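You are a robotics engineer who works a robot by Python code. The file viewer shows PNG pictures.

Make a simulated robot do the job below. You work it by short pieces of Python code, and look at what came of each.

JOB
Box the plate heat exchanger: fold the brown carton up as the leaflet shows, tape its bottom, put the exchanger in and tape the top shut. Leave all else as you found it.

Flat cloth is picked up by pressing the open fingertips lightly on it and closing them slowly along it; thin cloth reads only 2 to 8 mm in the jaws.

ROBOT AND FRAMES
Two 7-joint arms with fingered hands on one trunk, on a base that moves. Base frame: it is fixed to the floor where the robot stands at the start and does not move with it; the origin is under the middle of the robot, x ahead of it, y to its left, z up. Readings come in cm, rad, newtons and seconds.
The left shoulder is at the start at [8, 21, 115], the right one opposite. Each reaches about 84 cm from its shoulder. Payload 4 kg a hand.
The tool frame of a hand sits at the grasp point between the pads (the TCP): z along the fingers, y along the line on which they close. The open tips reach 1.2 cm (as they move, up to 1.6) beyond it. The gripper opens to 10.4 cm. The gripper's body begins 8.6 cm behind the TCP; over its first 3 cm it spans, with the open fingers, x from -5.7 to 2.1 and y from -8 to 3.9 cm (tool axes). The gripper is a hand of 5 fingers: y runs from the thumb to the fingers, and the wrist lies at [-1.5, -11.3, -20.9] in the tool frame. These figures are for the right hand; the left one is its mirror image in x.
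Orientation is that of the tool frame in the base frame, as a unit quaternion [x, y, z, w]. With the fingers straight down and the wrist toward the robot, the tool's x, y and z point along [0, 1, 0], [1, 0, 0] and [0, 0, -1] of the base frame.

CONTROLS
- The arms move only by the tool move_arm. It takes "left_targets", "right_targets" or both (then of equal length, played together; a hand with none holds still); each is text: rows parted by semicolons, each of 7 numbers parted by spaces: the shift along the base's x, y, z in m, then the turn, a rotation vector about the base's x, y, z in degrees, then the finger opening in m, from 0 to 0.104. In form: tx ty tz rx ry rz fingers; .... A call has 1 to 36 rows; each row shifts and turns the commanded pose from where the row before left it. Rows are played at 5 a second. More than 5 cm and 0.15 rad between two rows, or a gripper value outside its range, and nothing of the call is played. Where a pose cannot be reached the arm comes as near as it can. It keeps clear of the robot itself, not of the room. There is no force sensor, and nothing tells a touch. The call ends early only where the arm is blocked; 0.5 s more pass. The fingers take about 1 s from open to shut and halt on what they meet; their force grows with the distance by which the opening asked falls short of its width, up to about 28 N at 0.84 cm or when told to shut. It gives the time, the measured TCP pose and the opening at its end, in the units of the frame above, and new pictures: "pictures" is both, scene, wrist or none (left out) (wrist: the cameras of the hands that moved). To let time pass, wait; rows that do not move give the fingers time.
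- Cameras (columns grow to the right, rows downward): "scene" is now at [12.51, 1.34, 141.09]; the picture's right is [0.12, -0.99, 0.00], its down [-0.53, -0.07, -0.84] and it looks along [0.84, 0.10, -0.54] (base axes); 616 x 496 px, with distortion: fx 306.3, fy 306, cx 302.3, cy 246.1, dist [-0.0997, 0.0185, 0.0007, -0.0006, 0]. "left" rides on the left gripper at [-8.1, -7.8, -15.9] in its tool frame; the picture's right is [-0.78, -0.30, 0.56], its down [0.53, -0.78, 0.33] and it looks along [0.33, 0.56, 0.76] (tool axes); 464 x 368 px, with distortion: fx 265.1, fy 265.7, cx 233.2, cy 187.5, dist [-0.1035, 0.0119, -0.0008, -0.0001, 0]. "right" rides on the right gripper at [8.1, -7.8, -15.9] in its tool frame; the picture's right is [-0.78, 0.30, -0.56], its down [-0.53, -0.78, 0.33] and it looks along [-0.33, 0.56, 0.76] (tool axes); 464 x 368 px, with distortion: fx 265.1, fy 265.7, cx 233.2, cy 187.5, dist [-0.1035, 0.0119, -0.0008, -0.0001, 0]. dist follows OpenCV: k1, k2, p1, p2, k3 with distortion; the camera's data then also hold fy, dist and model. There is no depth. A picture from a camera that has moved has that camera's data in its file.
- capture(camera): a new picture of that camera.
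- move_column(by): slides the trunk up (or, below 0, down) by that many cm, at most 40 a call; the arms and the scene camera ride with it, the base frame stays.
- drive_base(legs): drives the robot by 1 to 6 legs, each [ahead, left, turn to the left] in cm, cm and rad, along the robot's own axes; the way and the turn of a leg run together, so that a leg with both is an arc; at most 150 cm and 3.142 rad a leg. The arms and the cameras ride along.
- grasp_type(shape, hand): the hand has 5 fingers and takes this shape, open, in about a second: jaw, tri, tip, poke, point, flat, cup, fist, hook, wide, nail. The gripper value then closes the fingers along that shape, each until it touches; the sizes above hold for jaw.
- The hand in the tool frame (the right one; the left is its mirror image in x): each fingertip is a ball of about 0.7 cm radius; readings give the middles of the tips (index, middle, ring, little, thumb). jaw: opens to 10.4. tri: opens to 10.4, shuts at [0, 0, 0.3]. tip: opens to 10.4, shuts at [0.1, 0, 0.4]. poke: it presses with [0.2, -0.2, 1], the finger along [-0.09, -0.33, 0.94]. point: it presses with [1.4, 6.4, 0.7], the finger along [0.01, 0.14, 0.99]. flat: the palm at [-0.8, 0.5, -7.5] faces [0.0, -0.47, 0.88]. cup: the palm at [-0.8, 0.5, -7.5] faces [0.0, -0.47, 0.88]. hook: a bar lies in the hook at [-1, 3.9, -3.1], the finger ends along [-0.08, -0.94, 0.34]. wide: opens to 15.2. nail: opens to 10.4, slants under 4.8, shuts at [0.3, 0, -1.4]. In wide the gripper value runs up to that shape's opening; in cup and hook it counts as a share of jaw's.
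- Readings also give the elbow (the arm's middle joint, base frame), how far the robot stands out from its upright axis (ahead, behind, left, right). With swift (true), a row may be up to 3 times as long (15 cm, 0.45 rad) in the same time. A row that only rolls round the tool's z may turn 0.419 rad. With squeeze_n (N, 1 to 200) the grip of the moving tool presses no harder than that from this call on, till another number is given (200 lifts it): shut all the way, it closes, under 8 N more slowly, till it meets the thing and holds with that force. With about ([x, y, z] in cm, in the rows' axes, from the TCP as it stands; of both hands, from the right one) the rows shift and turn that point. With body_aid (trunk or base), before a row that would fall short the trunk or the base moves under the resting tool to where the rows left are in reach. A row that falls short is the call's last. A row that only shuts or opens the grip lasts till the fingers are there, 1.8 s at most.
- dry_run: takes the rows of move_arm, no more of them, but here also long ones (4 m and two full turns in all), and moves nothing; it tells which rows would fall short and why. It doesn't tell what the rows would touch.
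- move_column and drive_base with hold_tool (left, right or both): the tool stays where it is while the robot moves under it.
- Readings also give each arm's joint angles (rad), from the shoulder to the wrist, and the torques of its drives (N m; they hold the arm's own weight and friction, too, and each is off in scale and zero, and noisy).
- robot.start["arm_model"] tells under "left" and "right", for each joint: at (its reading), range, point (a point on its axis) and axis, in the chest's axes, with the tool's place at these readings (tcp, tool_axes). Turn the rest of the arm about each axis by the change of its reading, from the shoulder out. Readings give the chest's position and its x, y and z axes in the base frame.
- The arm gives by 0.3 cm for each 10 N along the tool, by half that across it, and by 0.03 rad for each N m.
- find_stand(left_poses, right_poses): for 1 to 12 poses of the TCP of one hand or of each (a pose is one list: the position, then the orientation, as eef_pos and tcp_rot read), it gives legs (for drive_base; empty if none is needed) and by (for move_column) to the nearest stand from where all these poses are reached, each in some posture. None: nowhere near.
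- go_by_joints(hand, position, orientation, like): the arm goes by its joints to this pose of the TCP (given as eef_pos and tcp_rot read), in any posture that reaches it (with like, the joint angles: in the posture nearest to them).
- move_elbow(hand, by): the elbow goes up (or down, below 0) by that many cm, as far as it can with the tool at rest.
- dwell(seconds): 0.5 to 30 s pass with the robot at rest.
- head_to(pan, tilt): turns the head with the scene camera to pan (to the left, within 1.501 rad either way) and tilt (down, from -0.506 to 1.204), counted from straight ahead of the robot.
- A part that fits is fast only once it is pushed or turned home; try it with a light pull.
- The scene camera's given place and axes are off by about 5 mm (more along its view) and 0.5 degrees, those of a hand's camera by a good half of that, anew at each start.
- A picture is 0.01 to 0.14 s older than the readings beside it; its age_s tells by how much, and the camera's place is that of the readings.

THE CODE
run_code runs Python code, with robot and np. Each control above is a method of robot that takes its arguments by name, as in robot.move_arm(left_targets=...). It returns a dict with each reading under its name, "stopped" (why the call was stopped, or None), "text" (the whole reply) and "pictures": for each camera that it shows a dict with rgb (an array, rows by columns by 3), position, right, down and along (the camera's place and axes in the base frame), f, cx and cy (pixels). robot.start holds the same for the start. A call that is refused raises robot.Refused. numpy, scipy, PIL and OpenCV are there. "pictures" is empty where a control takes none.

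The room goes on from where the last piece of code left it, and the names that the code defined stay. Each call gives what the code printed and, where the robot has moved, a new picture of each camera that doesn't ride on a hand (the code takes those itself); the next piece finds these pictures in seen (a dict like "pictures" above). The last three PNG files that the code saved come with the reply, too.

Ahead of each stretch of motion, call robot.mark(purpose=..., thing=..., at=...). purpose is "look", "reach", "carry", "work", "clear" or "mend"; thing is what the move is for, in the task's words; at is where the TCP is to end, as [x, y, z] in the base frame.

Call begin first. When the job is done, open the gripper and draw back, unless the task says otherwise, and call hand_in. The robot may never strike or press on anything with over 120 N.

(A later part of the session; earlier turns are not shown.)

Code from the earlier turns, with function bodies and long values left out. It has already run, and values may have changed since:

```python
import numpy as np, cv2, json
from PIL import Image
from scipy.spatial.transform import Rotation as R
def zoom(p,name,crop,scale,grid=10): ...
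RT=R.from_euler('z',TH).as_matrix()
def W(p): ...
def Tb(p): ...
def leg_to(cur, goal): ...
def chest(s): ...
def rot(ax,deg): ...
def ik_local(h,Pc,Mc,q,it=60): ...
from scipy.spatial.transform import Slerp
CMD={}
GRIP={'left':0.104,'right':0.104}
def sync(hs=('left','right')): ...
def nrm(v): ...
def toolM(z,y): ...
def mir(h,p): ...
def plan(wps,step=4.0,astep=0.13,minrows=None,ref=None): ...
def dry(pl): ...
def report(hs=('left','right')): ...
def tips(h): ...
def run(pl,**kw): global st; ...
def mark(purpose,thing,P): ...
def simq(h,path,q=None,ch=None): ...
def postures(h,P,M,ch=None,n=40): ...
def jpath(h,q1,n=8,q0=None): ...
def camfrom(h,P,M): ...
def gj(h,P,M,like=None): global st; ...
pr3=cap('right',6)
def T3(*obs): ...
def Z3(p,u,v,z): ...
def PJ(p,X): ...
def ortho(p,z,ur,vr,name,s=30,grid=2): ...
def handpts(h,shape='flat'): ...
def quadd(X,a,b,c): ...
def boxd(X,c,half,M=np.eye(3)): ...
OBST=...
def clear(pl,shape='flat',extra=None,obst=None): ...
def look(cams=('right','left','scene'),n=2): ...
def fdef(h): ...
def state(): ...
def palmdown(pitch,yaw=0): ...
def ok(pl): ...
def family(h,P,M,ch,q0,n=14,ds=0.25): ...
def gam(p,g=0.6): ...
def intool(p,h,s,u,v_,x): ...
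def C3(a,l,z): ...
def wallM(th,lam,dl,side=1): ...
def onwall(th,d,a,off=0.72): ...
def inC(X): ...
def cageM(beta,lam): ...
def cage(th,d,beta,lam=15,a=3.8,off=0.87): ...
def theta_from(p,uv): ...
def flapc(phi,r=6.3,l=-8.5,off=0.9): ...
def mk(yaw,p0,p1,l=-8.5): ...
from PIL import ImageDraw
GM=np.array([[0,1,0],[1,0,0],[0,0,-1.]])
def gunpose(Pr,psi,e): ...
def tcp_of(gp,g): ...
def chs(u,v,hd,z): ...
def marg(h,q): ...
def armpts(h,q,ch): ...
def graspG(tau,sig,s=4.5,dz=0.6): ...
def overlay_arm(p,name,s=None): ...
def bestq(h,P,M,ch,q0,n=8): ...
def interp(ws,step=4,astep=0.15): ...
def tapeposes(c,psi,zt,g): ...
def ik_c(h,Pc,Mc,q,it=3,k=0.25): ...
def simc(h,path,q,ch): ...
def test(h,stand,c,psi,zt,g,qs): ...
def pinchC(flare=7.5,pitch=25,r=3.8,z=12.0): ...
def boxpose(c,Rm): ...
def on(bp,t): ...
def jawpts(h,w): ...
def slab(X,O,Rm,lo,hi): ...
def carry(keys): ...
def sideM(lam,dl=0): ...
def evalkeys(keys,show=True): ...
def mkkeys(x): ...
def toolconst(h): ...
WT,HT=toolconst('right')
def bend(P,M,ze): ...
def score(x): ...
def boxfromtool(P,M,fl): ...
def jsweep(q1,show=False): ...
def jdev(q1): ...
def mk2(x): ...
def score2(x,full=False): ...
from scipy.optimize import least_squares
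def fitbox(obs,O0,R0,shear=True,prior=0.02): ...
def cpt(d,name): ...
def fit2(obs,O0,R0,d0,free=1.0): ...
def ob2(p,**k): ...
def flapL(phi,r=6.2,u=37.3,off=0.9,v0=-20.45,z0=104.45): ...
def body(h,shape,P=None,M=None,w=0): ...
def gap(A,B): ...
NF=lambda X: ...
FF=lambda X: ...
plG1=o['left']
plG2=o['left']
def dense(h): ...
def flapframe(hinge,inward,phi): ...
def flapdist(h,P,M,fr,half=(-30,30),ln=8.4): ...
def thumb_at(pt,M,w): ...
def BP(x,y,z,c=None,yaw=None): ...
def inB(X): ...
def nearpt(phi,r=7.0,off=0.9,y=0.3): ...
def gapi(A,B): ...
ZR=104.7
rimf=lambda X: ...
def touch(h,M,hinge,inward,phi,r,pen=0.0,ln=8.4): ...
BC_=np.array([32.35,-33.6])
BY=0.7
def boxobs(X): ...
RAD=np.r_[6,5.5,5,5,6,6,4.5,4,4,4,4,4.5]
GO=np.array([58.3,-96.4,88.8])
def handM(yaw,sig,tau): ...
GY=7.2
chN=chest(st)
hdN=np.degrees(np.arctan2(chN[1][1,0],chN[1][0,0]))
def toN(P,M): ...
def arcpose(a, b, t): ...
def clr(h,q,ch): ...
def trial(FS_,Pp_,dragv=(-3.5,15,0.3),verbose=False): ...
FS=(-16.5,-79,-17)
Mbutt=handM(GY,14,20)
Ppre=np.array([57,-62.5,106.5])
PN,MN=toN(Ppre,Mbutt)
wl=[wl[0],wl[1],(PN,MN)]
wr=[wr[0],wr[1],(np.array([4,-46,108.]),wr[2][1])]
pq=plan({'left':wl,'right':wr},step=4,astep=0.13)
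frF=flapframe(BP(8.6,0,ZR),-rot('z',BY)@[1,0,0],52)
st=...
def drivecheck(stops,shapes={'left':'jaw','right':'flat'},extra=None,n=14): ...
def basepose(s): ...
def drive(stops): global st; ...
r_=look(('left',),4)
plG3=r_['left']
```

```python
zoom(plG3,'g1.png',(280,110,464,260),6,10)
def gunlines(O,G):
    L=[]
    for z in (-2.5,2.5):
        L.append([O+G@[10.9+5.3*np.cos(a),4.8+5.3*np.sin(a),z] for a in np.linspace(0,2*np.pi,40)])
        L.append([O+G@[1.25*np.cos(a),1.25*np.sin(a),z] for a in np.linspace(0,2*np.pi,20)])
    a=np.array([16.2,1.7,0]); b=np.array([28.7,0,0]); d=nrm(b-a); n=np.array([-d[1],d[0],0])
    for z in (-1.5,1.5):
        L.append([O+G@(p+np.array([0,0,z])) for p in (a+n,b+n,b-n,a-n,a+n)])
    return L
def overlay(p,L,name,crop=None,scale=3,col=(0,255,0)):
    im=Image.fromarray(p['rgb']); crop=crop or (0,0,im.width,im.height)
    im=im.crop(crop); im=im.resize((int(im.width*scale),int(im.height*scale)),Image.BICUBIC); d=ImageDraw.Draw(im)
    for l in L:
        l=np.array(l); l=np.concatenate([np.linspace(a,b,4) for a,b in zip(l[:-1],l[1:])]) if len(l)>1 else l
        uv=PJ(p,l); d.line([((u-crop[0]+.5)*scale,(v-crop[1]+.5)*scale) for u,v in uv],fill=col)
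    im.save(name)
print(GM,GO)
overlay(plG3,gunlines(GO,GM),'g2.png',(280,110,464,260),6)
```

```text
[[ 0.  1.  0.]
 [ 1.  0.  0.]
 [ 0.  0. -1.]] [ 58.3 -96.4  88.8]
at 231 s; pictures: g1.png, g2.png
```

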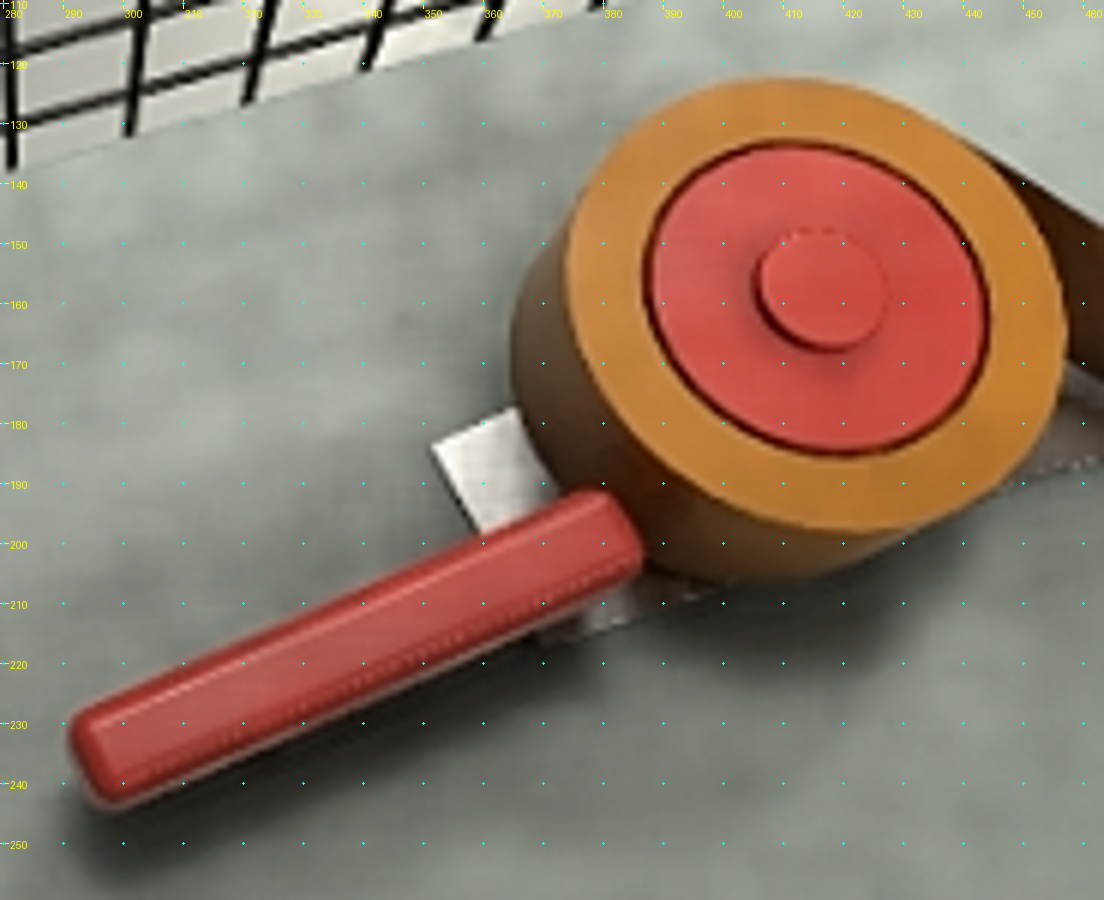

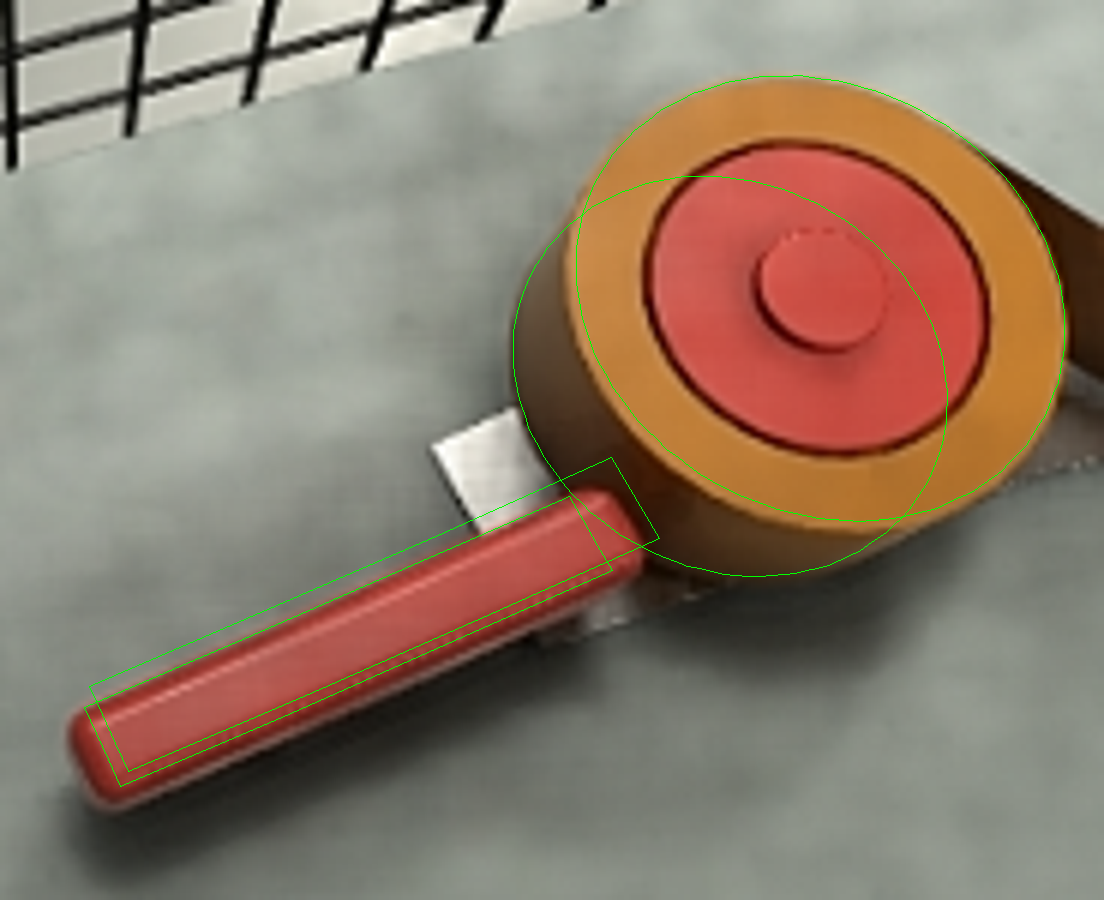

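```python
from scipy.spatial import ConvexHull
from scipy.optimize import minimize
def redmask(p,crop,s=4):
    im=np.array(Image.fromarray(p['rgb']).crop(crop).resize(((crop[2]-crop[0])*s,(crop[3]-crop[1])*s),Image.BICUBIC)).astype(float)
    r,g,b=im[...,0],im[...,1],im[...,2]
    m=((r-g)/(r+8)>0.24)&((g-b)/(r-g+1)<0.33)
    return m.astype(np.uint8),im
views=[(pr3,(160,70,228,118)),(plG1,(368,168,414,216)),(plG2,(326,155,370,196)),(plG3,(285,184,392,250))]
CT=[]; tiles=[]
for p,cr in views:
    m,im=redmask(p,cr); n_,lab,stt,_=cv2.connectedComponentsWithStats(m); k=1+stt[1:,4].argmax(); m=(lab==k).astype(np.uint8)
    c_=max(cv2.findContours(m,cv2.RETR_EXTERNAL,cv2.CHAIN_APPROX_NONE)[0],key=len)[:,0,:].astype(float)
    CT.append((c_[::3]+0.5)/4-0.5+np.array(cr[:2]))
def sph(n=60):
    i=np.arange(n)+.5; ph=np.arccos(1-2*i/n); th=np.pi*(1+5**.5)*i; return np.c_[np.cos(th)*np.sin(ph),np.sin(th)*np.sin(ph),np.cos(ph)]
SP=np.r_[sph(80),np.eye(3),-np.eye(3)]
def rbox(x):
    cu,cv,cz,yw,L,Wd,Ht,rr=x; C=np.array([[a,b,c] for a in (-1,1) for b in (-1,1) for c in (-1,1)])*np.array([Wd/2-rr,L/2-rr,Ht/2-rr])
    return (C[:,None,:]+rr*SP[None]).reshape(-1,3)@rot('z',yw).T+[cu,cv,cz]
def resid(x):
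    X=rbox(x); out=[]
    for i,((p,cr),c_) in enumerate(zip(views,CT)):
        uv=PJ(p,X); uv=uv+(x0s[i] if False else 0); H=ConvexHull(uv); d=(c_@H.equations[:,:2].T+H.equations[:,2]).max(1); out.append(d/np.sqrt(len(d))*6)
    return np.concatenate(out)
sol=least_squares(resid,[58,-73.3,88.8,7.2,12.8,2,3,0.4],diff_step=None,x_scale=[1,1,1,5,1,1,1,1],loss='soft_l1',f_scale=0.3)
print(sol.x.round(2),np.sqrt(np.mean(sol.fun**2)))
for i,((p,cr),c_) in enumerate(zip(views,CT)):
    uv=PJ(p,rbox(sol.x)); H=ConvexHull(uv); s=500/(cr[2]-cr[0]); im=Image.fromarray(p['rgb']).crop(cr); im=im.resize((500,int(im.height*s)),Image.BICUBIC); d=ImageDraw.Draw(im)
    d.line([((u-cr[0]+.5)*s,(v-cr[1]+.5)*s) for u,v in uv[np.r_[H.vertices,H.vertices[0]]]],fill=(0,255,0))
    for u,v in c_: d.point(((u-cr[0]+.5)*s,(v-cr[1]+.5)*s),fill=(255,255,0))
    tiles.append(im)
big=Image.new('RGB',(1000,1000))
for i,t_ in enumerate(tiles): big.paste(t_,(500*(i%2),520*(i//2)))
big.save('g1.png')
```

```text
code151:6: RuntimeWarning: divide by zero encountered in divide
  m=((r-g)/(r+8)>0.24)&((g-b)/(r-g+1)<0.33)
[ 58.66 -73.72  88.52   7.79  13.19   2.24   3.74   0.65] 0.34153855212937567
at 231 s; pictures: g1.png
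```

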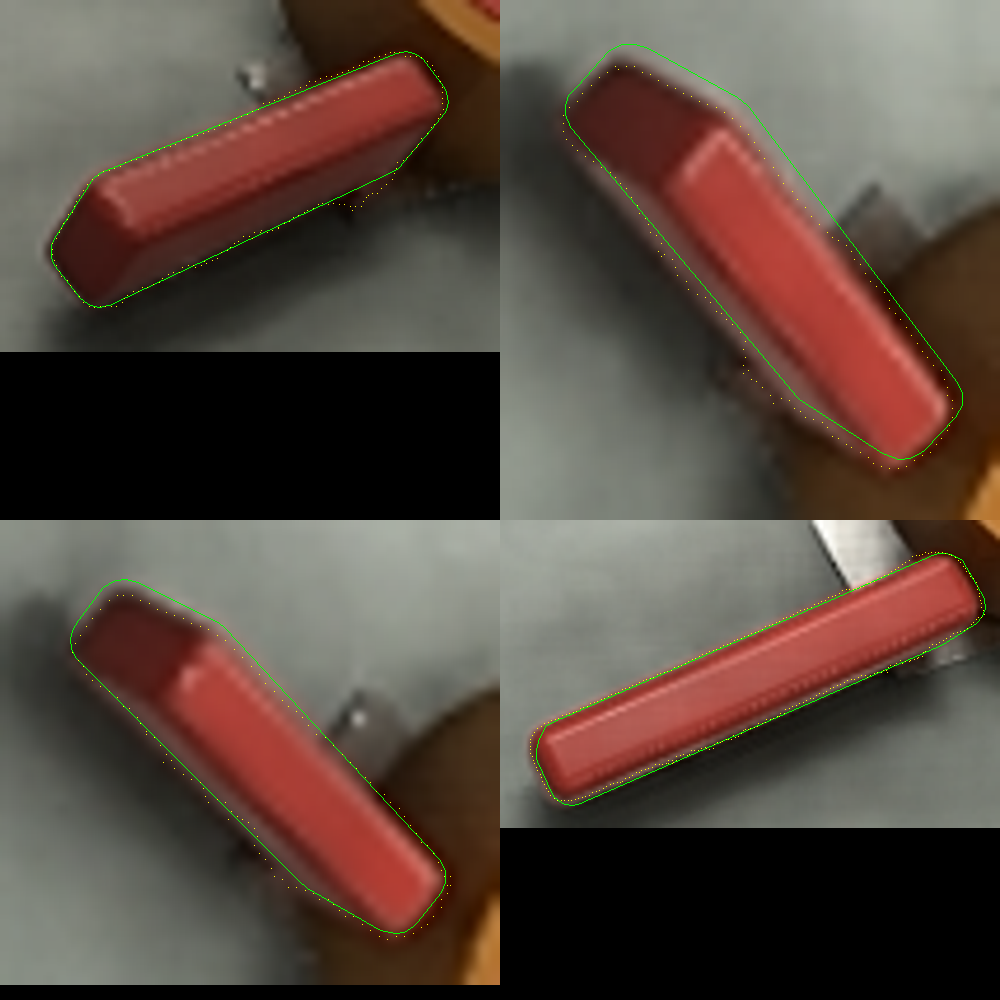

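```python
def resid1(x):
    uv=PJ(plG3,rbox([x[0],x[1],88.6,x[2],x[3],x[4],3.5,0.5])); H=ConvexHull(uv); return (CT[3]@H.equations[:,:2].T+H.equations[:,2]).max(1)
s1=least_squares(resid1,[58,-73.3,7.5,13,2.1],loss='soft_l1'); print(s1.x.round(2))
HC=np.array([s1.x[0],s1.x[1],88.8]); GY=s1.x[2]; hd_=rot('z',GY)@[0,1,0]; HB=HC+hd_*s1.x[3]/2; HOME=(HC.copy(),GY); print('butt',HB)
def handM2(yaw,sig,tau): return rot('z',yaw)@GM@rot('v',-tau)@rot('u',sig)
Pbutt=HB-hd_*3.6+[0,0,0.3]; Mbutt=handM2(GY,14,20)
chF=chest(st)
def chk(h,path,shape,ch=None,q=None,obs=None):
    ch=ch or chest(st); s=simq(h,path,q,ch); obs=obs or {'box':boxobs,'leaf':OBST['leaflet']}; o={}
    for k,f in obs.items():
        o['arm'+k]=round(float(min((f(armpts(h,x[0],ch))-RAD).min() for x in s)),1)
        Bs=[body(h,shape,p[0],p[1],p[2] if len(p)>2 else 0.1) for p in path]; o['hand'+k]=round(float(min((f(B[:,:3])-B[:,3]).min() for B in Bs)),1)
    o['lowz']=round(float(min((B[:,2]-B[:,3]).min() for B in Bs)),2); o['e']=round(max(x[1] for x in s),2); o['marg']=round(float(min(marg(h,x[0]) for x in s)),2)
    print(h,o,'qend',s[-1][0].round(2),'elb',s[-1][2].round(0)); return s
pA=plan({'left':[(Pbutt+[0,1.8,5.5],Mbutt,0.062),(Pbutt,Mbutt,0.058)]},step=[4,2.2])
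sA=chk('left',pA['left'],'jaw')
for dv,tau_ in ((22,-10),(23,-14),(20,-6)):
    Pd=Pbutt+np.array([-4.5,dv,0]); Md=handM2(GY+1,16,tau_)
    chk('left',[(p,m,0.021) for p,m in interp([(Pbutt,Mbutt),(Pd,Md)],2.5)],'jaw',q=sA[-1][0])
# right hand on the roll
RC_=np.array([62.6-4,-85.4+22,89.3])
for gam_ in (100,110,120):
  for stand_ in ((-17,-37,0,133),(-17,-37,10,133),(-17,-37,10,125),(-20,-36,0,125)):
    Mg=toolM([0,0,-1],rot('z',90-gam_)@[1,0,0]); ch=chs(*stand_); print(gam_,stand_,end=' ')
    chk('right',[(RC_+Mg@[0.8,0,0],Mg,0.13)],'jaw',ch,np.array([0,0.9,0,0.8,0,-1,0]))
```

```text
[ 58.7  -73.61   7.65  13.18   2.2 ]
butt [ 57.82 -67.08  88.8 ]
left {'armbox': 6.9, 'handbox': 15.1, 'armleaf': 4.1, 'handleaf': 5.6, 'lowz': 86.57, 'e': np.float64(0.0), 'marg': 0.27} qend [ 0.32  1.03 -0.29  0.31  0.56 -0.87  0.13] elb [ 22. -60. 116.]
left {'armbox': 3.2, 'handbox': 6.8, 'armleaf': 5.1, 'handleaf': 6.2, 'lowz': 87.13, 'e': np.float64(0.0), 'marg': 0.34} qend [ 0.61  0.96 -0.52  0.54  0.2  -1.1   0.14] elb [ 19. -53. 114.]
left {'armbox': 3.5, 'handbox': 7.1, 'armleaf': 5.0, 'handleaf': 6.1, 'lowz': 87.14, 'e': np.float64(0.0), 'marg': 0.33} qend [ 0.6   0.97 -0.56  0.52  0.16 -1.1   0.16] elb [ 19. -53. 114.]
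left {'armbox': 3.5, 'handbox': 7.0, 'armleaf': 5.0, 'handleaf': 6.2, 'lowz': 87.11, 'e': np.float64(0.0), 'marg': 0.33} qend [ 0.6   0.94 -0.49  0.58  0.25 -1.11  0.13] elb [ 19. -53. 114.]
100 (-17, -37, 0, 133) right {'armbox': 11.9, 'handbox': 11.3, 'armleaf': 3.4, 'handleaf': 3.4, 'lowz': 88.15, 'e': np.float64(0.96), 'marg': 0.0} qend [ 0.07  1.16  0.    0.03 -0.13 -0.53  0.19] elb [ 17. -60. 119.]
100 (-17, -37, 10, 133) right {'armbox': 10.2, 'handbox': 11.3, 'armleaf': 3.8, 'handleaf': 3.4, 'lowz': 88.15, 'e': np.float64(0.0), 'marg': 0.37} qend [ 0.27  0.96  0.07  0.41 -0.11 -0.73  0.08] elb [ 18. -58. 114.]
100 (-17, -37, 10, 125) right {'armbox': 7.9, 'handbox': 11.3, 'armleaf': 3.7, 'handleaf': 3.4, 'lowz': 88.15, 'e': np.float64(0.01), 'marg': 0.64} qend [ 0.26  0.96  0.07  0.67 -0.09 -0.99  0.06] elb [ 18. -58. 106.]
100 (-20, -36, 0, 125) right {'armbox': 11.0, 'handbox': 11.3, 'armleaf': 3.3, 'handleaf': 3.4, 'lowz': 88.15, 'e': np.float64(1.26), 'marg': 0.0} qend [ 0.08  1.3   0.01  0.03 -0.1  -0.65  0.15] elb [ 16. -59. 115.]
110 (-17, -37, 0, 133) right {'armbox': 10.5, 'handbox': 11.8, 'armleaf': 5.2, 'handleaf': 5.3, 'lowz': 88.15, 'e': np.float64(1.17), 'marg': 0.0} qend [ 0.04  1.16 -0.02  0.03 -0.33 -0.57  0.54] elb [ 17. -59. 119.]
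110 (-17, -37, 10, 133) right {'armbox': 9.1, 'handbox': 11.8, 'armleaf': 5.5, 'handleaf': 5.3, 'lowz': 88.15, 'e': np.float64(0.0), 'marg': 0.34} qend [ 0.23  0.98  0.06  0.38 -0.3  -0.74  0.39] elb [ 18. -58. 115.]
110 (-17, -37, 10, 125) right {'armbox': 7.1, 'handbox': 11.8, 'armleaf': 5.5, 'handleaf': 5.3, 'lowz': 88.15, 'e': np.float64(0.01), 'marg': 0.62} qend [ 0.22  0.97  0.07  0.66 -0.24 -1.01  0.31] elb [ 18. -57. 106.]
110 (-20, -36, 0, 125) right {'armbox': 9.9, 'handbox': 11.8, 'armleaf': 5.1, 'handleaf': 5.3, 'lowz': 88.15, 'e': np.float64(1.45), 'marg': 0.0} qend [ 0.05  1.3  -0.01  0.03 -0.27 -0.68  0.46] elb [ 16. -59. 115.]
120 (-17, -37, 0, 133) right {'armbox': 9.2, 'handbox': 10.6, 'armleaf': 6.7, 'handleaf': 7.2, 'lowz': 88.15, 'e': np.float64(1.66), 'marg': 0.0} qend [ 0.01  1.16 -0.03  0.03 -0.48 -0.63  0.84] elb [ 17. -58. 119.]
120 (-17, -37, 10, 133) right {'armbox': 8.2, 'handbox': 10.6, 'armleaf': 7.2, 'handleaf': 7.2, 'lowz': 88.15, 'e': np.float64(0.01), 'marg': 0.26} qend [ 0.2   1.02  0.06  0.3  -0.46 -0.78  0.7 ] elb [ 19. -57. 116.]
120 (-17, -37, 10, 125) right {'armbox': 6.3, 'handbox': 10.6, 'armleaf': 7.2, 'handleaf': 7.2, 'lowz': 88.15, 'e': np.float64(0.0), 'marg': 0.56} qend [ 0.19  1.    0.07  0.6  -0.38 -1.04  0.56] elb [ 19. -57. 107.]
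120 (-20, -36, 0, 125) right {'armbox': 8.7, 'handbox': 10.6, 'armleaf': 6.7, 'handleaf': 7.2, 'lowz': 88.15, 'e': np.float64(1.91), 'marg': 0.0} qend [ 0.02  1.3  -0.03  0.03 -0.4  -0.73  0.73] elb [ 16. -58. 115.]
at 231 s; pictures: none, as the robot has not moved
```

```python
print('plate corner',Z3(plG3,334,303,86.2),Z3(plG3,463,284.5,86.2))
Mbutt=handM2(GY,11,20); Pbutt=HB-hd_*3.6+[-0.15,0,0.35]
pA=plan({'left':[(Pbutt+[0,1.8,5.5],Mbutt,0.062),(Pbutt,Mbutt,0.056)]},step=[4,2.2])
sA=chk('left',pA['left'],'jaw')
if ok(pA):
    mark('reach','tape gun',Pbutt); run(pA); plG4=look(('left',),3)['left']; print(tips('left').round(2))
```

```text
plate corner [ 48.14 -69.94  86.2 ] [ 45.73 -87.3   86.2 ]
left {'armbox': 6.9, 'handbox': 14.7, 'armleaf': 3.6, 'handleaf': 4.5, 'lowz': 86.81, 'e': np.float64(0.0), 'marg': 0.42} qend [ 0.34  0.95 -0.31  0.45  0.53 -0.87  0.19] elb [ 20. -59. 114.]
dry [7] every row is in reach
left fingertips at the last pose, as now bent (base frame): [[135.1, -7.0, 88.1], [134.3, -5.7, 87.3], [133.6, -4.2, 87.2], [132.7, -2.3, 88.4], [124.3, -11.4, 90.1]]
left tcp [ 58.18 -70.58  89.12] err [ 0.03  0.07 -0.03] rot [-0.15  0.28 -0.04] w 5.55 elbow [ 19.91 -59.05 113.11] q [0.339, 0.927, -0.293, 0.492, 0.499, -0.89, 0.195]
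[[ 61.67 -70.96  88.32]
 [ 61.4  -69.46  87.73]
 [ 61.36 -67.84  87.45]
 [ 61.38 -65.83  88.01]
 [ 54.62 -70.87  89.51]]
at 236 s; pictures: scene, l.png
```

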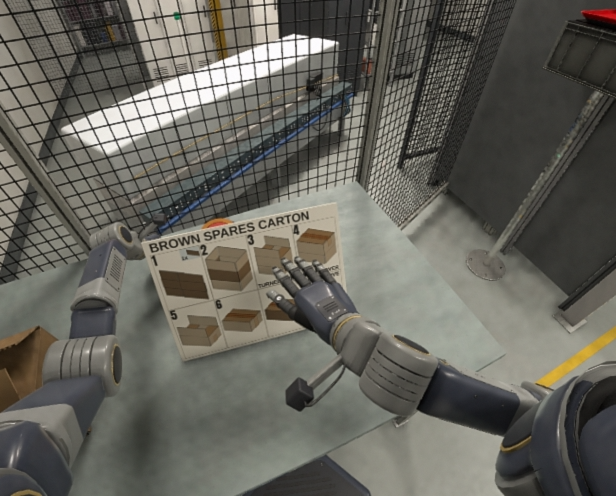

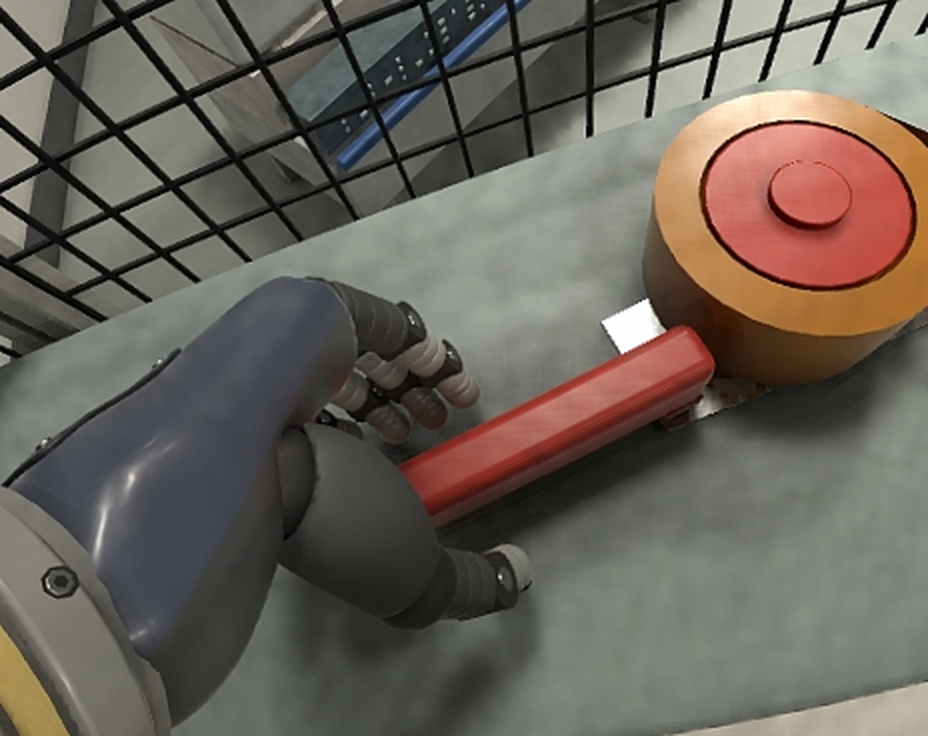

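```python
mark('reach','tape gun',Pbutt)
run({'left':[(CMD['left'][0],CMD['left'][1],0.0)]},squeeze_n=12)
plG5=look(('left',),3)['left']; print(tips('left').round(2)); print(np.round(st['left_fingertips'],2))
```

```text
left tcp [ 58.19 -70.58  89.11] err [ 0.04  0.07 -0.04] rot [ 0.02  0.21 -0.23] w 1.82 elbow [ 19.99 -59.01 113.13] q [0.339, 0.925, -0.293, 0.492, 0.499, -0.888, 0.194]
[[ 59.56 -71.24  88.71]
 [ 59.4  -69.68  88.06]
 [ 59.09 -67.9   87.81]
 [ 59.09 -66.07  88.53]
 [ 56.39 -70.73  89.18]]
[[-0.65  1.38  0.4 ]
 [ 1.05  1.43  0.47]
 [ 2.83  1.29  0.11]
 [ 4.29  1.27 -1.21]
 [ 0.06 -1.79  0.26]]
at 238 s; pictures: scene, l.png
```

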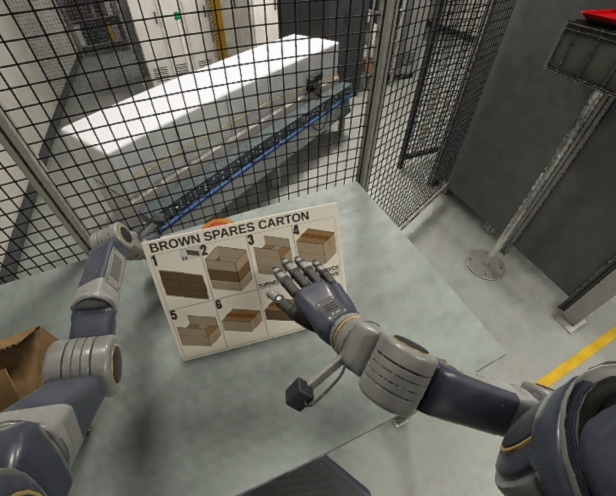

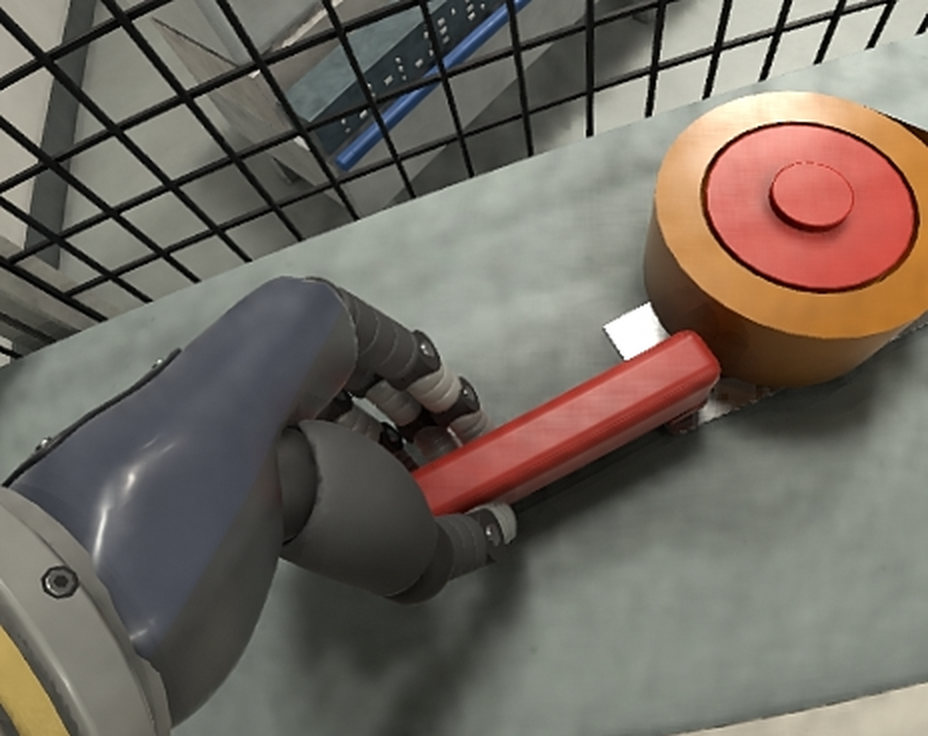

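```python
Pd=Pbutt+np.array([-6,23,-0.25]); Md=handM2(GY+1,16,-12)
pB=plan({'left':[(Pbutt+np.array([-2.6,11,-0.15]),handM2(GY+1,13,6),0.0),(Pd,Md,0.0)]},step=2.6)
chk('left',[(p,m,0.02) for p,m,g in pB['left']],'jaw')
if ok(pB):
    mark('carry','tape gun',Pd); run(pB); plG6=look(('left',),3)['left']; print(tips('left').round(2)); print(np.round(st['left_fingertips'],2))
```

```text
left {'armbox': 2.6, 'handbox': 5.3, 'armleaf': 4.5, 'handleaf': 5.2, 'lowz': 87.22, 'e': np.float64(0.0), 'marg': 0.45} qend [ 0.64  0.89 -0.5   0.66  0.13 -1.15  0.13] elb [ 18. -52. 113.]
dry [10] every row is in reach
left fingertips at the last pose, as now bent (base frame): [[117.0, 10.7, 88.0], [116.3, 12.2, 88.3], [115.4, 13.5, 89.0], [115.0, 14.7, 90.6], [114.1, 9.4, 89.1]]
left tcp [ 52.23 -47.45  88.95] err [0.07 0.2  0.05] rot [-0.21 -0.3   0.13] w 1.65 elbow [ 17.4  -52.13 112.37] q [0.651, 0.88, -0.511, 0.682, 0.134, -1.155, 0.136]
[[ 53.5  -47.74  88.07]
 [ 53.27 -46.    88.48]
 [ 52.87 -44.52  89.27]
 [ 53.01 -43.25  90.67]
 [ 50.45 -47.71  89.19]]
[[-0.65  1.38  0.4 ]
 [ 1.15  1.4   0.35]
 [ 2.8   1.11 -0.05]
 [ 4.29  1.13 -1.22]
 [ 0.06 -1.79  0.26]]
at 240 s; pictures: scene, l.png
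```

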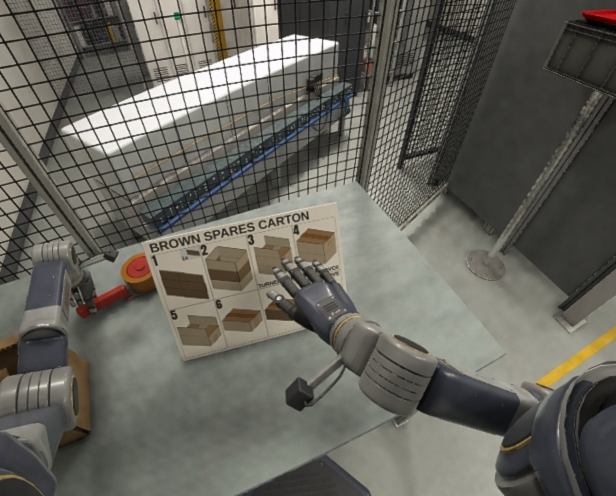

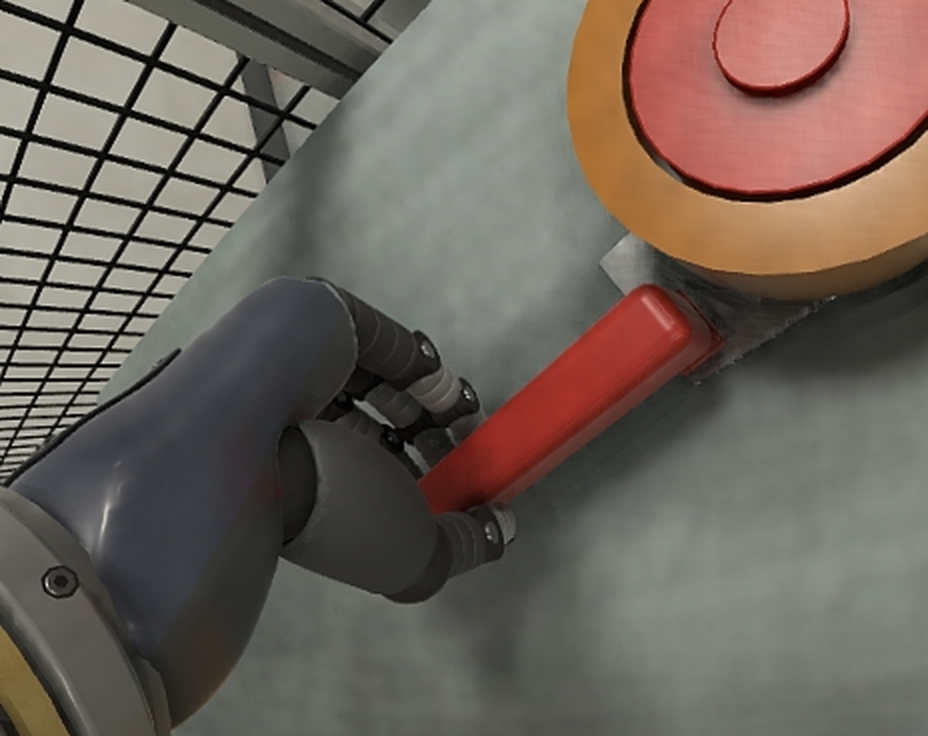

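```python
# hub button: centre and height from the earlier close views
X,e=T3((plG3,416.5,157.5),(plG4,404.8,96.8),(pr3,229.3,60.8)); print('button',X,e)
X,e=T3((plG3,416.5,157.5),(plG4,404.8,96.8)); print('button',X,e)
for z_ in (91.5,92): print(z_,Z3(plG3,416.5,157.5,z_),Z3(plG4,404.8,96.8,z_),Z3(plG5,405.7,97.5,z_),'now',Z3(plG6,390.5,17,z_))
ortho(plG6,90.5,(44,66),(-70,-42),'g1.png',36,2)
ortho(plG4,90.5,(50,72),(-93,-65),'g2.png',36,2)
```

```text
button [ 63.07 -85.59  91.09] [0.1, 0.13, 0.08]
button [ 63.31 -85.93  90.51] [0.07, 0.07]
91.5 [ 63.04 -85.41  91.5 ] [ 62.77 -85.12  91.5 ] [ 62.67 -85.15  91.5 ] now [ 58.   -61.55  91.5 ]
92 [ 62.91 -85.1   92.  ] [ 62.49 -84.75  92.  ] [ 62.4  -84.78  92.  ] now [ 57.72 -61.47  92.  ]
at 240 s; pictures: g1.png, g2.png
```

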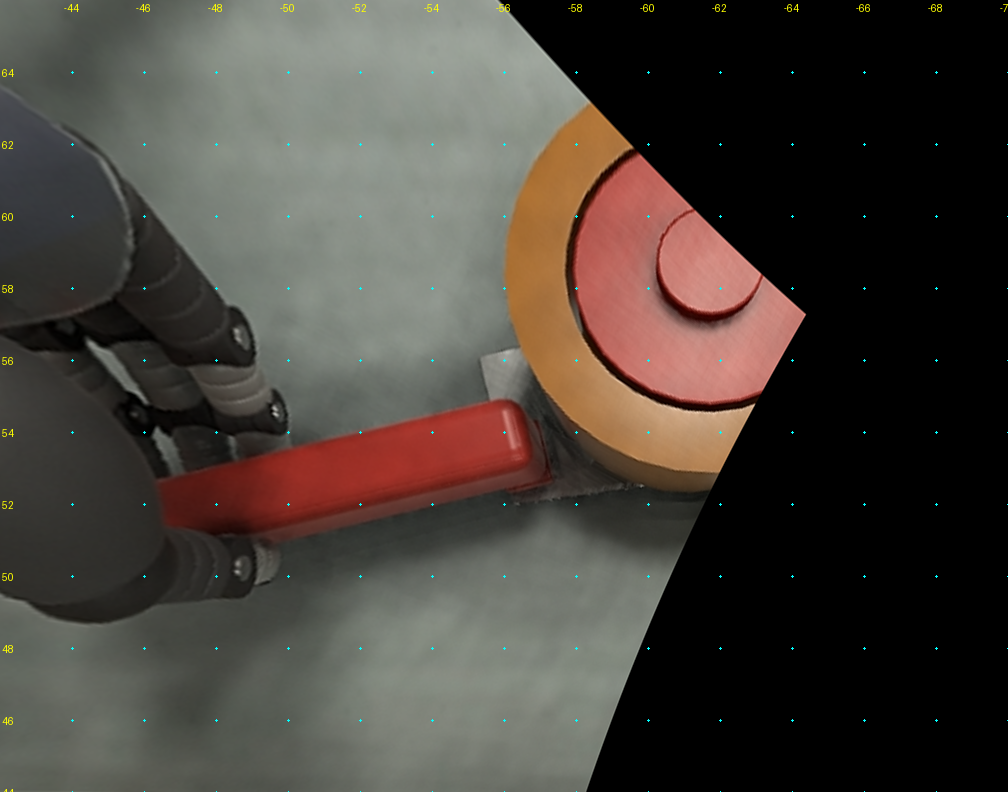

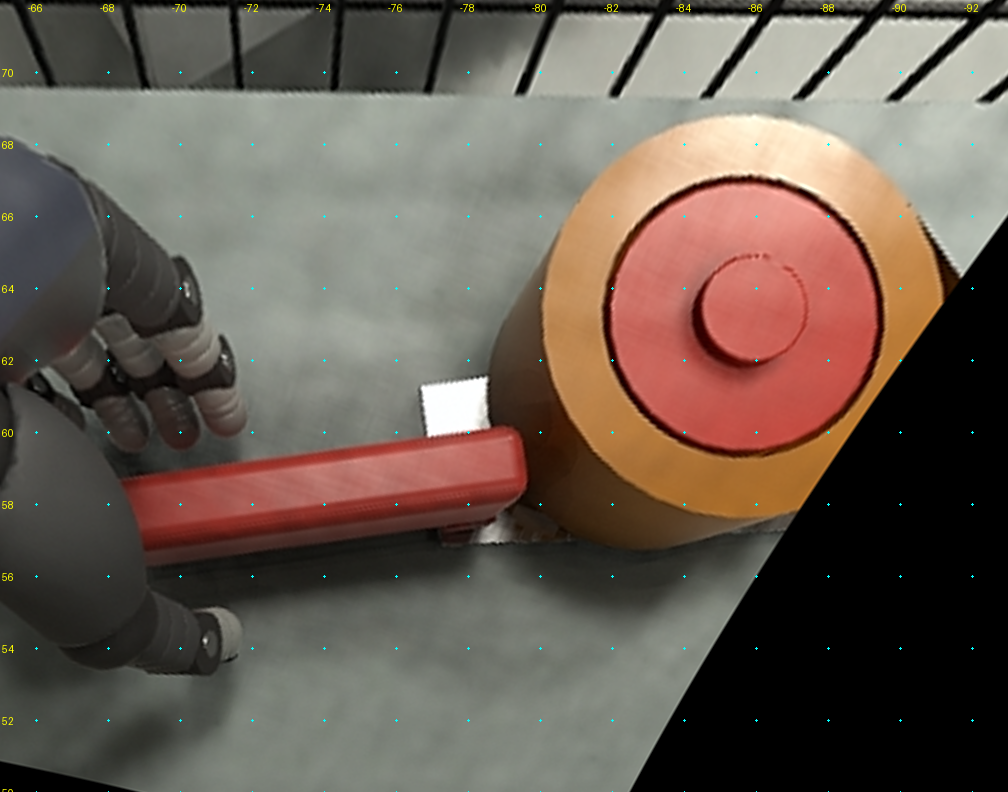

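```python
ROLL=np.array([58.3,-61.6]); GYAW=6.0   # gun frame yaw against home
def gunG(roll,yaw):
    G=rot('z',yaw)@GM; return np.r_[roll,88.8]-G@[10.9,4.8,0],G
def rollgrip(gam,sig=0,dz=0.2,xo=1.0):
    # tool pose in the gun frame, right hand round the roll
    y=np.array([np.cos(np.radians(gam)),np.sin(np.radians(gam)),0]); M=toolM([0,0,1],y)@rot('u',sig)
    return np.array([10.9,4.8,dz])+M[:,0]*xo,M
GG=rollgrip(108)
def farpinch(c,yaw,pitch=62,tau=15,edge=(2.0,109.9),depth=1.2):
    A=rot('z',yaw); a=np.radians(pitch); M=A@toolM([np.cos(a),0,-np.sin(a)],[np.sin(a),0,np.cos(a)])@rot('v',tau)
    return np.r_[c,0]+A@np.array([edge[0]+depth*np.cos(a),0,edge[1]-depth*np.sin(a)]),M
P_,M_=farpinch(BC_,BY); print('wrist',P_+M_@mir('left',WT))
def tapekeys(c,az,zt,L=12.05):
    # az: azimuth of the pull; roller centre keys
    f=rot('z',az+180)@[1,0,0]; c=np.array([c[0],c[1],0.]); r=1.25
    K=[(L+r,-5,95),(L+r,-0.3,95),(L+0.7*r,0.7*r,90),(L-0.5,r,82),(0,r,58),(-L+0.5,r,36),(-L-0.7*r,0.7*r,31),(-L-r,-0.3,27),(-L-r,-5,25)]
    return [gunpose(c+f*s+[0,0,zt+dz],az+180,e) for s,dz,e in K]
g0=tapekeys(BC_,180,105)[0]; print(g0)
def simchs(h,P,M,chl,q):
    out=[]
    for ch in chl:
        q,e=ik_local(h,ch[1].T@(P-ch[0]),ch[1].T@M,q); out.append((q,e,ch))
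    return out
cF=chest(st); aF=(cF[0][0],cF[0][1],-16.87)
Mh=farpinch(BC_,BY+12,pitch=55,tau=0)[1]; Ph=np.array([43,-38,115.5])
for WS in ((-21,-46,25),(-21,-46,20),(-20,-48,18)):
    print('==',WS); chW=chs(*WS,cF[0][2])
    p=plan({'left':[(CMD['left'][0]+[0,0,5],CMD['left'][1],0.05),(np.array([50,-46,108.]),Slerp([0,1],R.from_matrix([CMD['left'][1],Mh]))(0.3).as_matrix(),0.05),(Ph,Mh,0.04)]})['left']
    s=chk('left',p,'jaw'); s2=simchs('left',Ph,Mh,[chs(*arcpose(aF,WS,t),cF[0][2]) for t in np.linspace(0,1,15)],s[-1][0])
    print(' hold',[x[0].round(1).tolist() for x in s2[::7]],'clr',min(clr('left',x[0],x[2])[0] for x in s2).round(1),'e',max(x[1] for x in s2))
    Pp,Mp=farpinch(BC_,BY)
    s3=chk('left',interp([(Ph,Mh),(Pp-Mp[:,2]*5,Mp),(Pp,Mp)]+[farpinch(BC_,BY-a) for a in (22,45,68,90)]),'jaw',chW,s2[-1][0])
    # right
    gp=gunG(ROLL,GYAW); Pg,Mg=tcp_of(gp,GG)
    s4=chk('right',interp([(np.array([25,-58,108.]),Mg),(Pg+[-3,2,10],Mg),(Pg,Mg)]),'jaw',chW,np.array([0,0.6,0,1.8,0,-1.6,0]))
    keys=[tcp_of(g,GG) for g in tapekeys(BC_,180,105)]
    s5=simq('right',interp([(Pg,Mg),(Pg+[-2,1,14],Mg),(keys[0][0]+[4,-3,0],keys[0][1])]+keys),s4[-1][0],chW)
    for x in s5[::5]+s5[-1:]: print('   ',x[0].round(2),round(x[1],2),x[2].round(0),x[3].round(0))
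```

```text
wrist [ 15.28 -37.78 121.71]
(array([ 45.65, -33.6 , 100.  ]), array([[ 0.09,  1.  ,  0.  ],
       [-0.  , -0.  ,  1.  ],
       [ 1.  , -0.09,  0.  ]]))
== (-21, -46, 25)
left {'armbox': 2.8, 'handbox': 4.5, 'armleaf': 13.7, 'handleaf': 9.3, 'lowz': 89.54, 'e': np.float64(0.01), 'marg': 0.5} qend [ 1.2   0.44 -0.3   1.87  0.5  -1.07 -0.26] elb [  3. -52. 105.]
 hold [[1.2, 0.4, -0.3, 1.9, 0.5, -1.1, -0.3], [0.4, 0.5, -0.7, 1.9, -0.2, -1.1, 0.5], [-0.4, 1.0, -0.8, 1.1, -0.4, -1.1, 1.0]] clr 11.1 e 0.003602552103970834
left {'armbox': 7.8, 'handbox': -1.1, 'armleaf': 36.0, 'handleaf': 26.9, 'lowz': 105.19, 'e': np.float64(0.01), 'marg': 0.63} qend [ 0.09  1.1  -1.04  0.87  1.99 -1.2  -1.58] elb [ -1.  -9. 119.]
right {'armbox': 9.1, 'handbox': 6.1, 'armleaf': 5.5, 'handleaf': 4.5, 'lowz': 87.45, 'e': np.float64(0.01), 'marg': 0.17} qend [ 0.36  0.9   0.15  0.5  -0.31 -0.77  0.31] elb [ 17. -60. 113.]
    [ 0.33  0.87  0.16  0.67 -0.29 -0.91  0.27] 0.01 [ 17. -59. 112.] [ 47. -59. 113.]
    [ 0.28  0.94  0.27  0.97 -0.09 -1.29  0.26] 0.0 [ 18. -58. 114.] [ 45. -60. 125.]
    [ 0.18  0.94  0.56  0.93  0.33 -1.28  0.4 ] 0.0 [ 17. -55. 114.] [ 46. -62. 122.]
    [-0.05  0.84  0.81  0.95  0.72 -1.13  0.47] 0.0 [ 13. -51. 112.] [ 43. -56. 114.]
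    [-0.26  0.7   0.82  1.38  0.8  -1.14  0.51] 0.0 [  8. -49. 109.] [ 36. -54. 119.]
    [-0.75  0.01  0.89  1.9   1.35 -0.66  0.17] 0.01 [ -7. -62. 103.] [ 20. -54. 115.]
    [-0.29 -0.53  0.07  2.08  2.45 -0.52 -1.3 ] 0.01 [-18. -73. 108.] [  6. -54. 109.]
    [-0.11 -0.55 -0.07  1.78  2.55 -0.92 -1.7 ] 0.0 [-20. -71. 108.] [  4. -54. 100.]
== (-21, -46, 20)
left {'armbox': 2.8, 'handbox': 4.5, 'armleaf': 13.7, 'handleaf': 9.3, 'lowz': 89.54, 'e': np.float64(0.01), 'marg': 0.5} qend [ 1.2   0.44 -0.3   1.87  0.5  -1.07 -0.26] elb [  3. -52. 105.]
 hold [[1.2, 0.4, -0.3, 1.9, 0.5, -1.1, -0.3], [0.5, 0.5, -0.6, 1.9, -0.2, -1.1, 0.4], [-0.3, 0.9, -0.8, 1.2, -0.4, -1.2, 1.0]] clr 11.1 e 0.002910733681938838
left {'armbox': 7.8, 'handbox': -1.1, 'armleaf': 36.0, 'handleaf': 26.9, 'lowz': 105.19, 'e': np.float64(0.02), 'marg': 0.59} qend [ 0.23  1.05 -1.04  0.99  1.93 -1.19 -1.52] elb [ -0.  -8. 117.]
right {'armbox': 9.9, 'handbox': 6.1, 'armleaf': 5.3, 'handleaf': 4.5, 'lowz': 87.45, 'e': np.float64(0.01), 'marg': 0.18} qend [ 0.27  1.    0.09  0.32 -0.32 -0.71  0.4 ] elb [ 18. -61. 115.]
    [ 0.25  0.95  0.11  0.53 -0.29 -0.86  0.34] 0.0 [ 17. -61. 114.] [ 47. -59. 113.]
    [ 0.19  0.99  0.23  0.87 -0.09 -1.25  0.3 ] 0.0 [ 17. -59. 115.] [ 45. -60. 125.]
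    [ 0.11  0.99  0.52  0.83  0.33 -1.22  0.41] 0.0 [ 17. -57. 115.] [ 46. -62. 122.]
    [-0.11  0.89  0.78  0.84  0.72 -1.07  0.45] 0.0 [ 13. -52. 113.] [ 43. -56. 114.]
    [-0.32  0.73  0.78  1.3   0.8  -1.09  0.49] 0.0 [  8. -50. 110.] [ 36. -54. 119.]
    [-0.78  0.1   0.85  1.84  1.3  -0.7   0.16] 0.01 [ -7. -61. 103.] [ 20. -54. 115.]
    [-0.46 -0.45  0.12  2.04  2.46 -0.46 -1.31] 0.01 [-17. -74. 107.] [  6. -54. 109.]
    [-0.26 -0.48 -0.05  1.75  2.59 -0.87 -1.72] 0.0 [-19. -72. 107.] [  4. -54. 100.]
== (-20, -48, 18)
left {'armbox': 2.8, 'handbox': 4.5, 'armleaf': 13.7, 'handleaf': 9.3, 'lowz': 89.54, 'e': np.float64(0.01), 'marg': 0.5} qend [ 1.2   0.44 -0.3   1.87  0.5  -1.07 -0.26] elb [  3. -52. 105.]
 hold [[1.2, 0.4, -0.3, 1.9, 0.5, -1.1, -0.3], [0.5, 0.5, -0.6, 1.9, -0.2, -1.1, 0.4], [-0.2, 0.9, -0.7, 1.4, -0.4, -1.2, 0.9]] clr 11.1 e 0.0023280024819168116
left {'armbox': 7.8, 'handbox': -1.1, 'armleaf': 36.0, 'handleaf': 26.9, 'lowz': 105.19, 'e': np.float64(0.01), 'marg': 0.59} qend [ 0.35  1.01 -1.02  1.08  1.9  -1.23 -1.5 ] elb [ -0.  -9. 116.]
right {'armbox': 10.6, 'handbox': 6.1, 'armleaf': 5.0, 'handleaf': 4.5, 'lowz': 87.45, 'e': np.float64(0.01), 'marg': 0.16} qend [ 0.19  0.98  0.06  0.34 -0.33 -0.73  0.47] elb [ 18. -63. 115.]
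    [ 0.18  0.94  0.07  0.55 -0.3  -0.88  0.41] 0.02 [ 17. -62. 114.] [ 47. -59. 113.]
    [ 0.12  0.98  0.2   0.88 -0.1  -1.25  0.36] 0.0 [ 17. -61. 115.] [ 45. -60. 125.]
    [ 0.04  0.97  0.49  0.84  0.33 -1.19  0.46] 0.0 [ 17. -58. 115.] [ 46. -62. 122.]
    [-0.18  0.88  0.74  0.84  0.74 -1.01  0.48] 0.0 [ 13. -54. 113.] [ 43. -56. 114.]
    [-0.38  0.72  0.73  1.29  0.79 -1.02  0.53] 0.0 [  7. -53. 110.] [ 36. -54. 119.]
    [-0.8   0.12  0.75  1.82  1.25 -0.62  0.19] 0.01 [ -6. -63. 103.] [ 20. -54. 115.]
    [-0.48 -0.39  0.02  2.01  2.5  -0.39 -1.4 ] 0.01 [-15. -75. 106.] [  6. -54. 109.]
    [-0.28 -0.44 -0.15  1.73  2.63 -0.81 -1.8 ] 0.0 [-18. -74. 107.] [  4. -54. 100.]
at 240 s; pictures: none, as the robot has not moved
```

```python
WS=(-20.5,-46,22); chW=chs(*WS,cF[0][2])
def toNow(P,M,chG):
    c,Rc=chest(st); A=Rc@chG[1].T; return c+A@(P-chG[0]),A@M
Prw,Mrw=np.array([25,-62,106.]),palmdown(30,8)
Prn,Mrn=toNow(Prw,Mrw,chW); print(Prn)
Pl0,Ml0=CMD['left']; Pr0,Mr0=CMD['right']
sl_=lambda A,B,t: Slerp([0,1],R.from_matrix([A,B]))(t).as_matrix()
pO={'left':[(Pl0,Ml0,0.05)],'right':[(Pr0,Mr0,GRIP['right'])]}
pC=plan({'left':[(Pl0+[0.3,-0.5,6],Ml0,0.05),(np.array([51,-46,108.]),sl_(Ml0,Mh,0.3),0.05),(Ph,Mh,0.034)],
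         'right':[(Pr0+(Prn-Pr0)*0.15,sl_(Mr0,Mrn,0.15)),(Pr0+(Prn-Pr0)*0.6,sl_(Mr0,Mrn,0.6)),(Prn,Mrn)]})
pC['left']=[(p,m,max(g,0.05) if i<3 else g) for i,(p,m,g) in enumerate(pC['left'])]
pC={h:pO[h]+pC[h] for h in pC}
sL=chk('left',pC['left'],'jaw'); sR=chk('right',pC['right'],'flat')
# the drive: right rides, left holds
gs=[]
s2=simchs('left',Ph,Mh,[chs(*arcpose(aF,WS,t),cF[0][2]) for t in np.linspace(0,1,12)],sL[-1][0])
for (q,e,ch) in s2:
    A=ch[1]@cF[1].T; P_=ch[0]+A@(Prn-cF[0]); M_=A@Mrn; B=body('right','jaw',P_,M_,0.15); AR=np.c_[armpts('right',sR[-1][0],ch),RAD]; AL=np.r_[np.c_[armpts('left',q,ch),RAD],body('left','jaw',Ph,Mh,0.04)]
    gs.append((round(gap(np.r_[B,AR],AL),1),round((OBST['leaflet'](B[:,:3])-B[:,3]).min(),1),round((boxobs(B[:,:3])-B[:,3]).min(),1)))
print(np.array(gs).T)
print(ok(pC))
```

```text
[   8.92 -119.43  105.94]
left {'armbox': 2.6, 'handbox': 4.8, 'armleaf': 13.4, 'handleaf': 9.2, 'lowz': 86.88, 'e': np.float64(0.01), 'marg': 0.52} qend [ 1.2   0.44 -0.3   1.87  0.5  -1.07 -0.26] elb [  3. -52. 105.]
right {'armbox': 54.7, 'handbox': 43.2, 'armleaf': 36.3, 'handleaf': 11.9, 'lowz': 106.72, 'e': np.float64(0.01), 'marg': 0.09} qend [ 1.73  1.   -1.63  2.3   0.68 -1.44  0.7 ] elb [ -28. -123.  117.]
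[[30.  30.  30.  30.  30.  30.  28.9 24.1 19.5 15.3 11.8  8. ]
 [19.7 14.5 10.2  8.   6.7  5.7  5.   4.5  4.4  4.6  5.   6.8]
 [65.1 60.3 55.4 50.4 45.5 40.6 35.8 31.2 26.7 22.6 19.1 13.6]]
dry [12, 12] every row is in reach
left fingertips at the last pose, as now bent (base frame): [[105.2, 16.4, 116.0], [104.3, 17.8, 116.0], [102.9, 19.0, 116.1], [101.5, 19.8, 117.1], [102.6, 15.4, 114.2]]
right fingertips at the last pose, as now bent (base frame): [[110.9, -72.7, 108.1], [111.5, -75.1, 107.5], [110.3, -77.2, 108.1], [107.8, -79.0, 109.3], [107.5, -69.3, 110.5]]
True
at 240 s; pictures: scene
```

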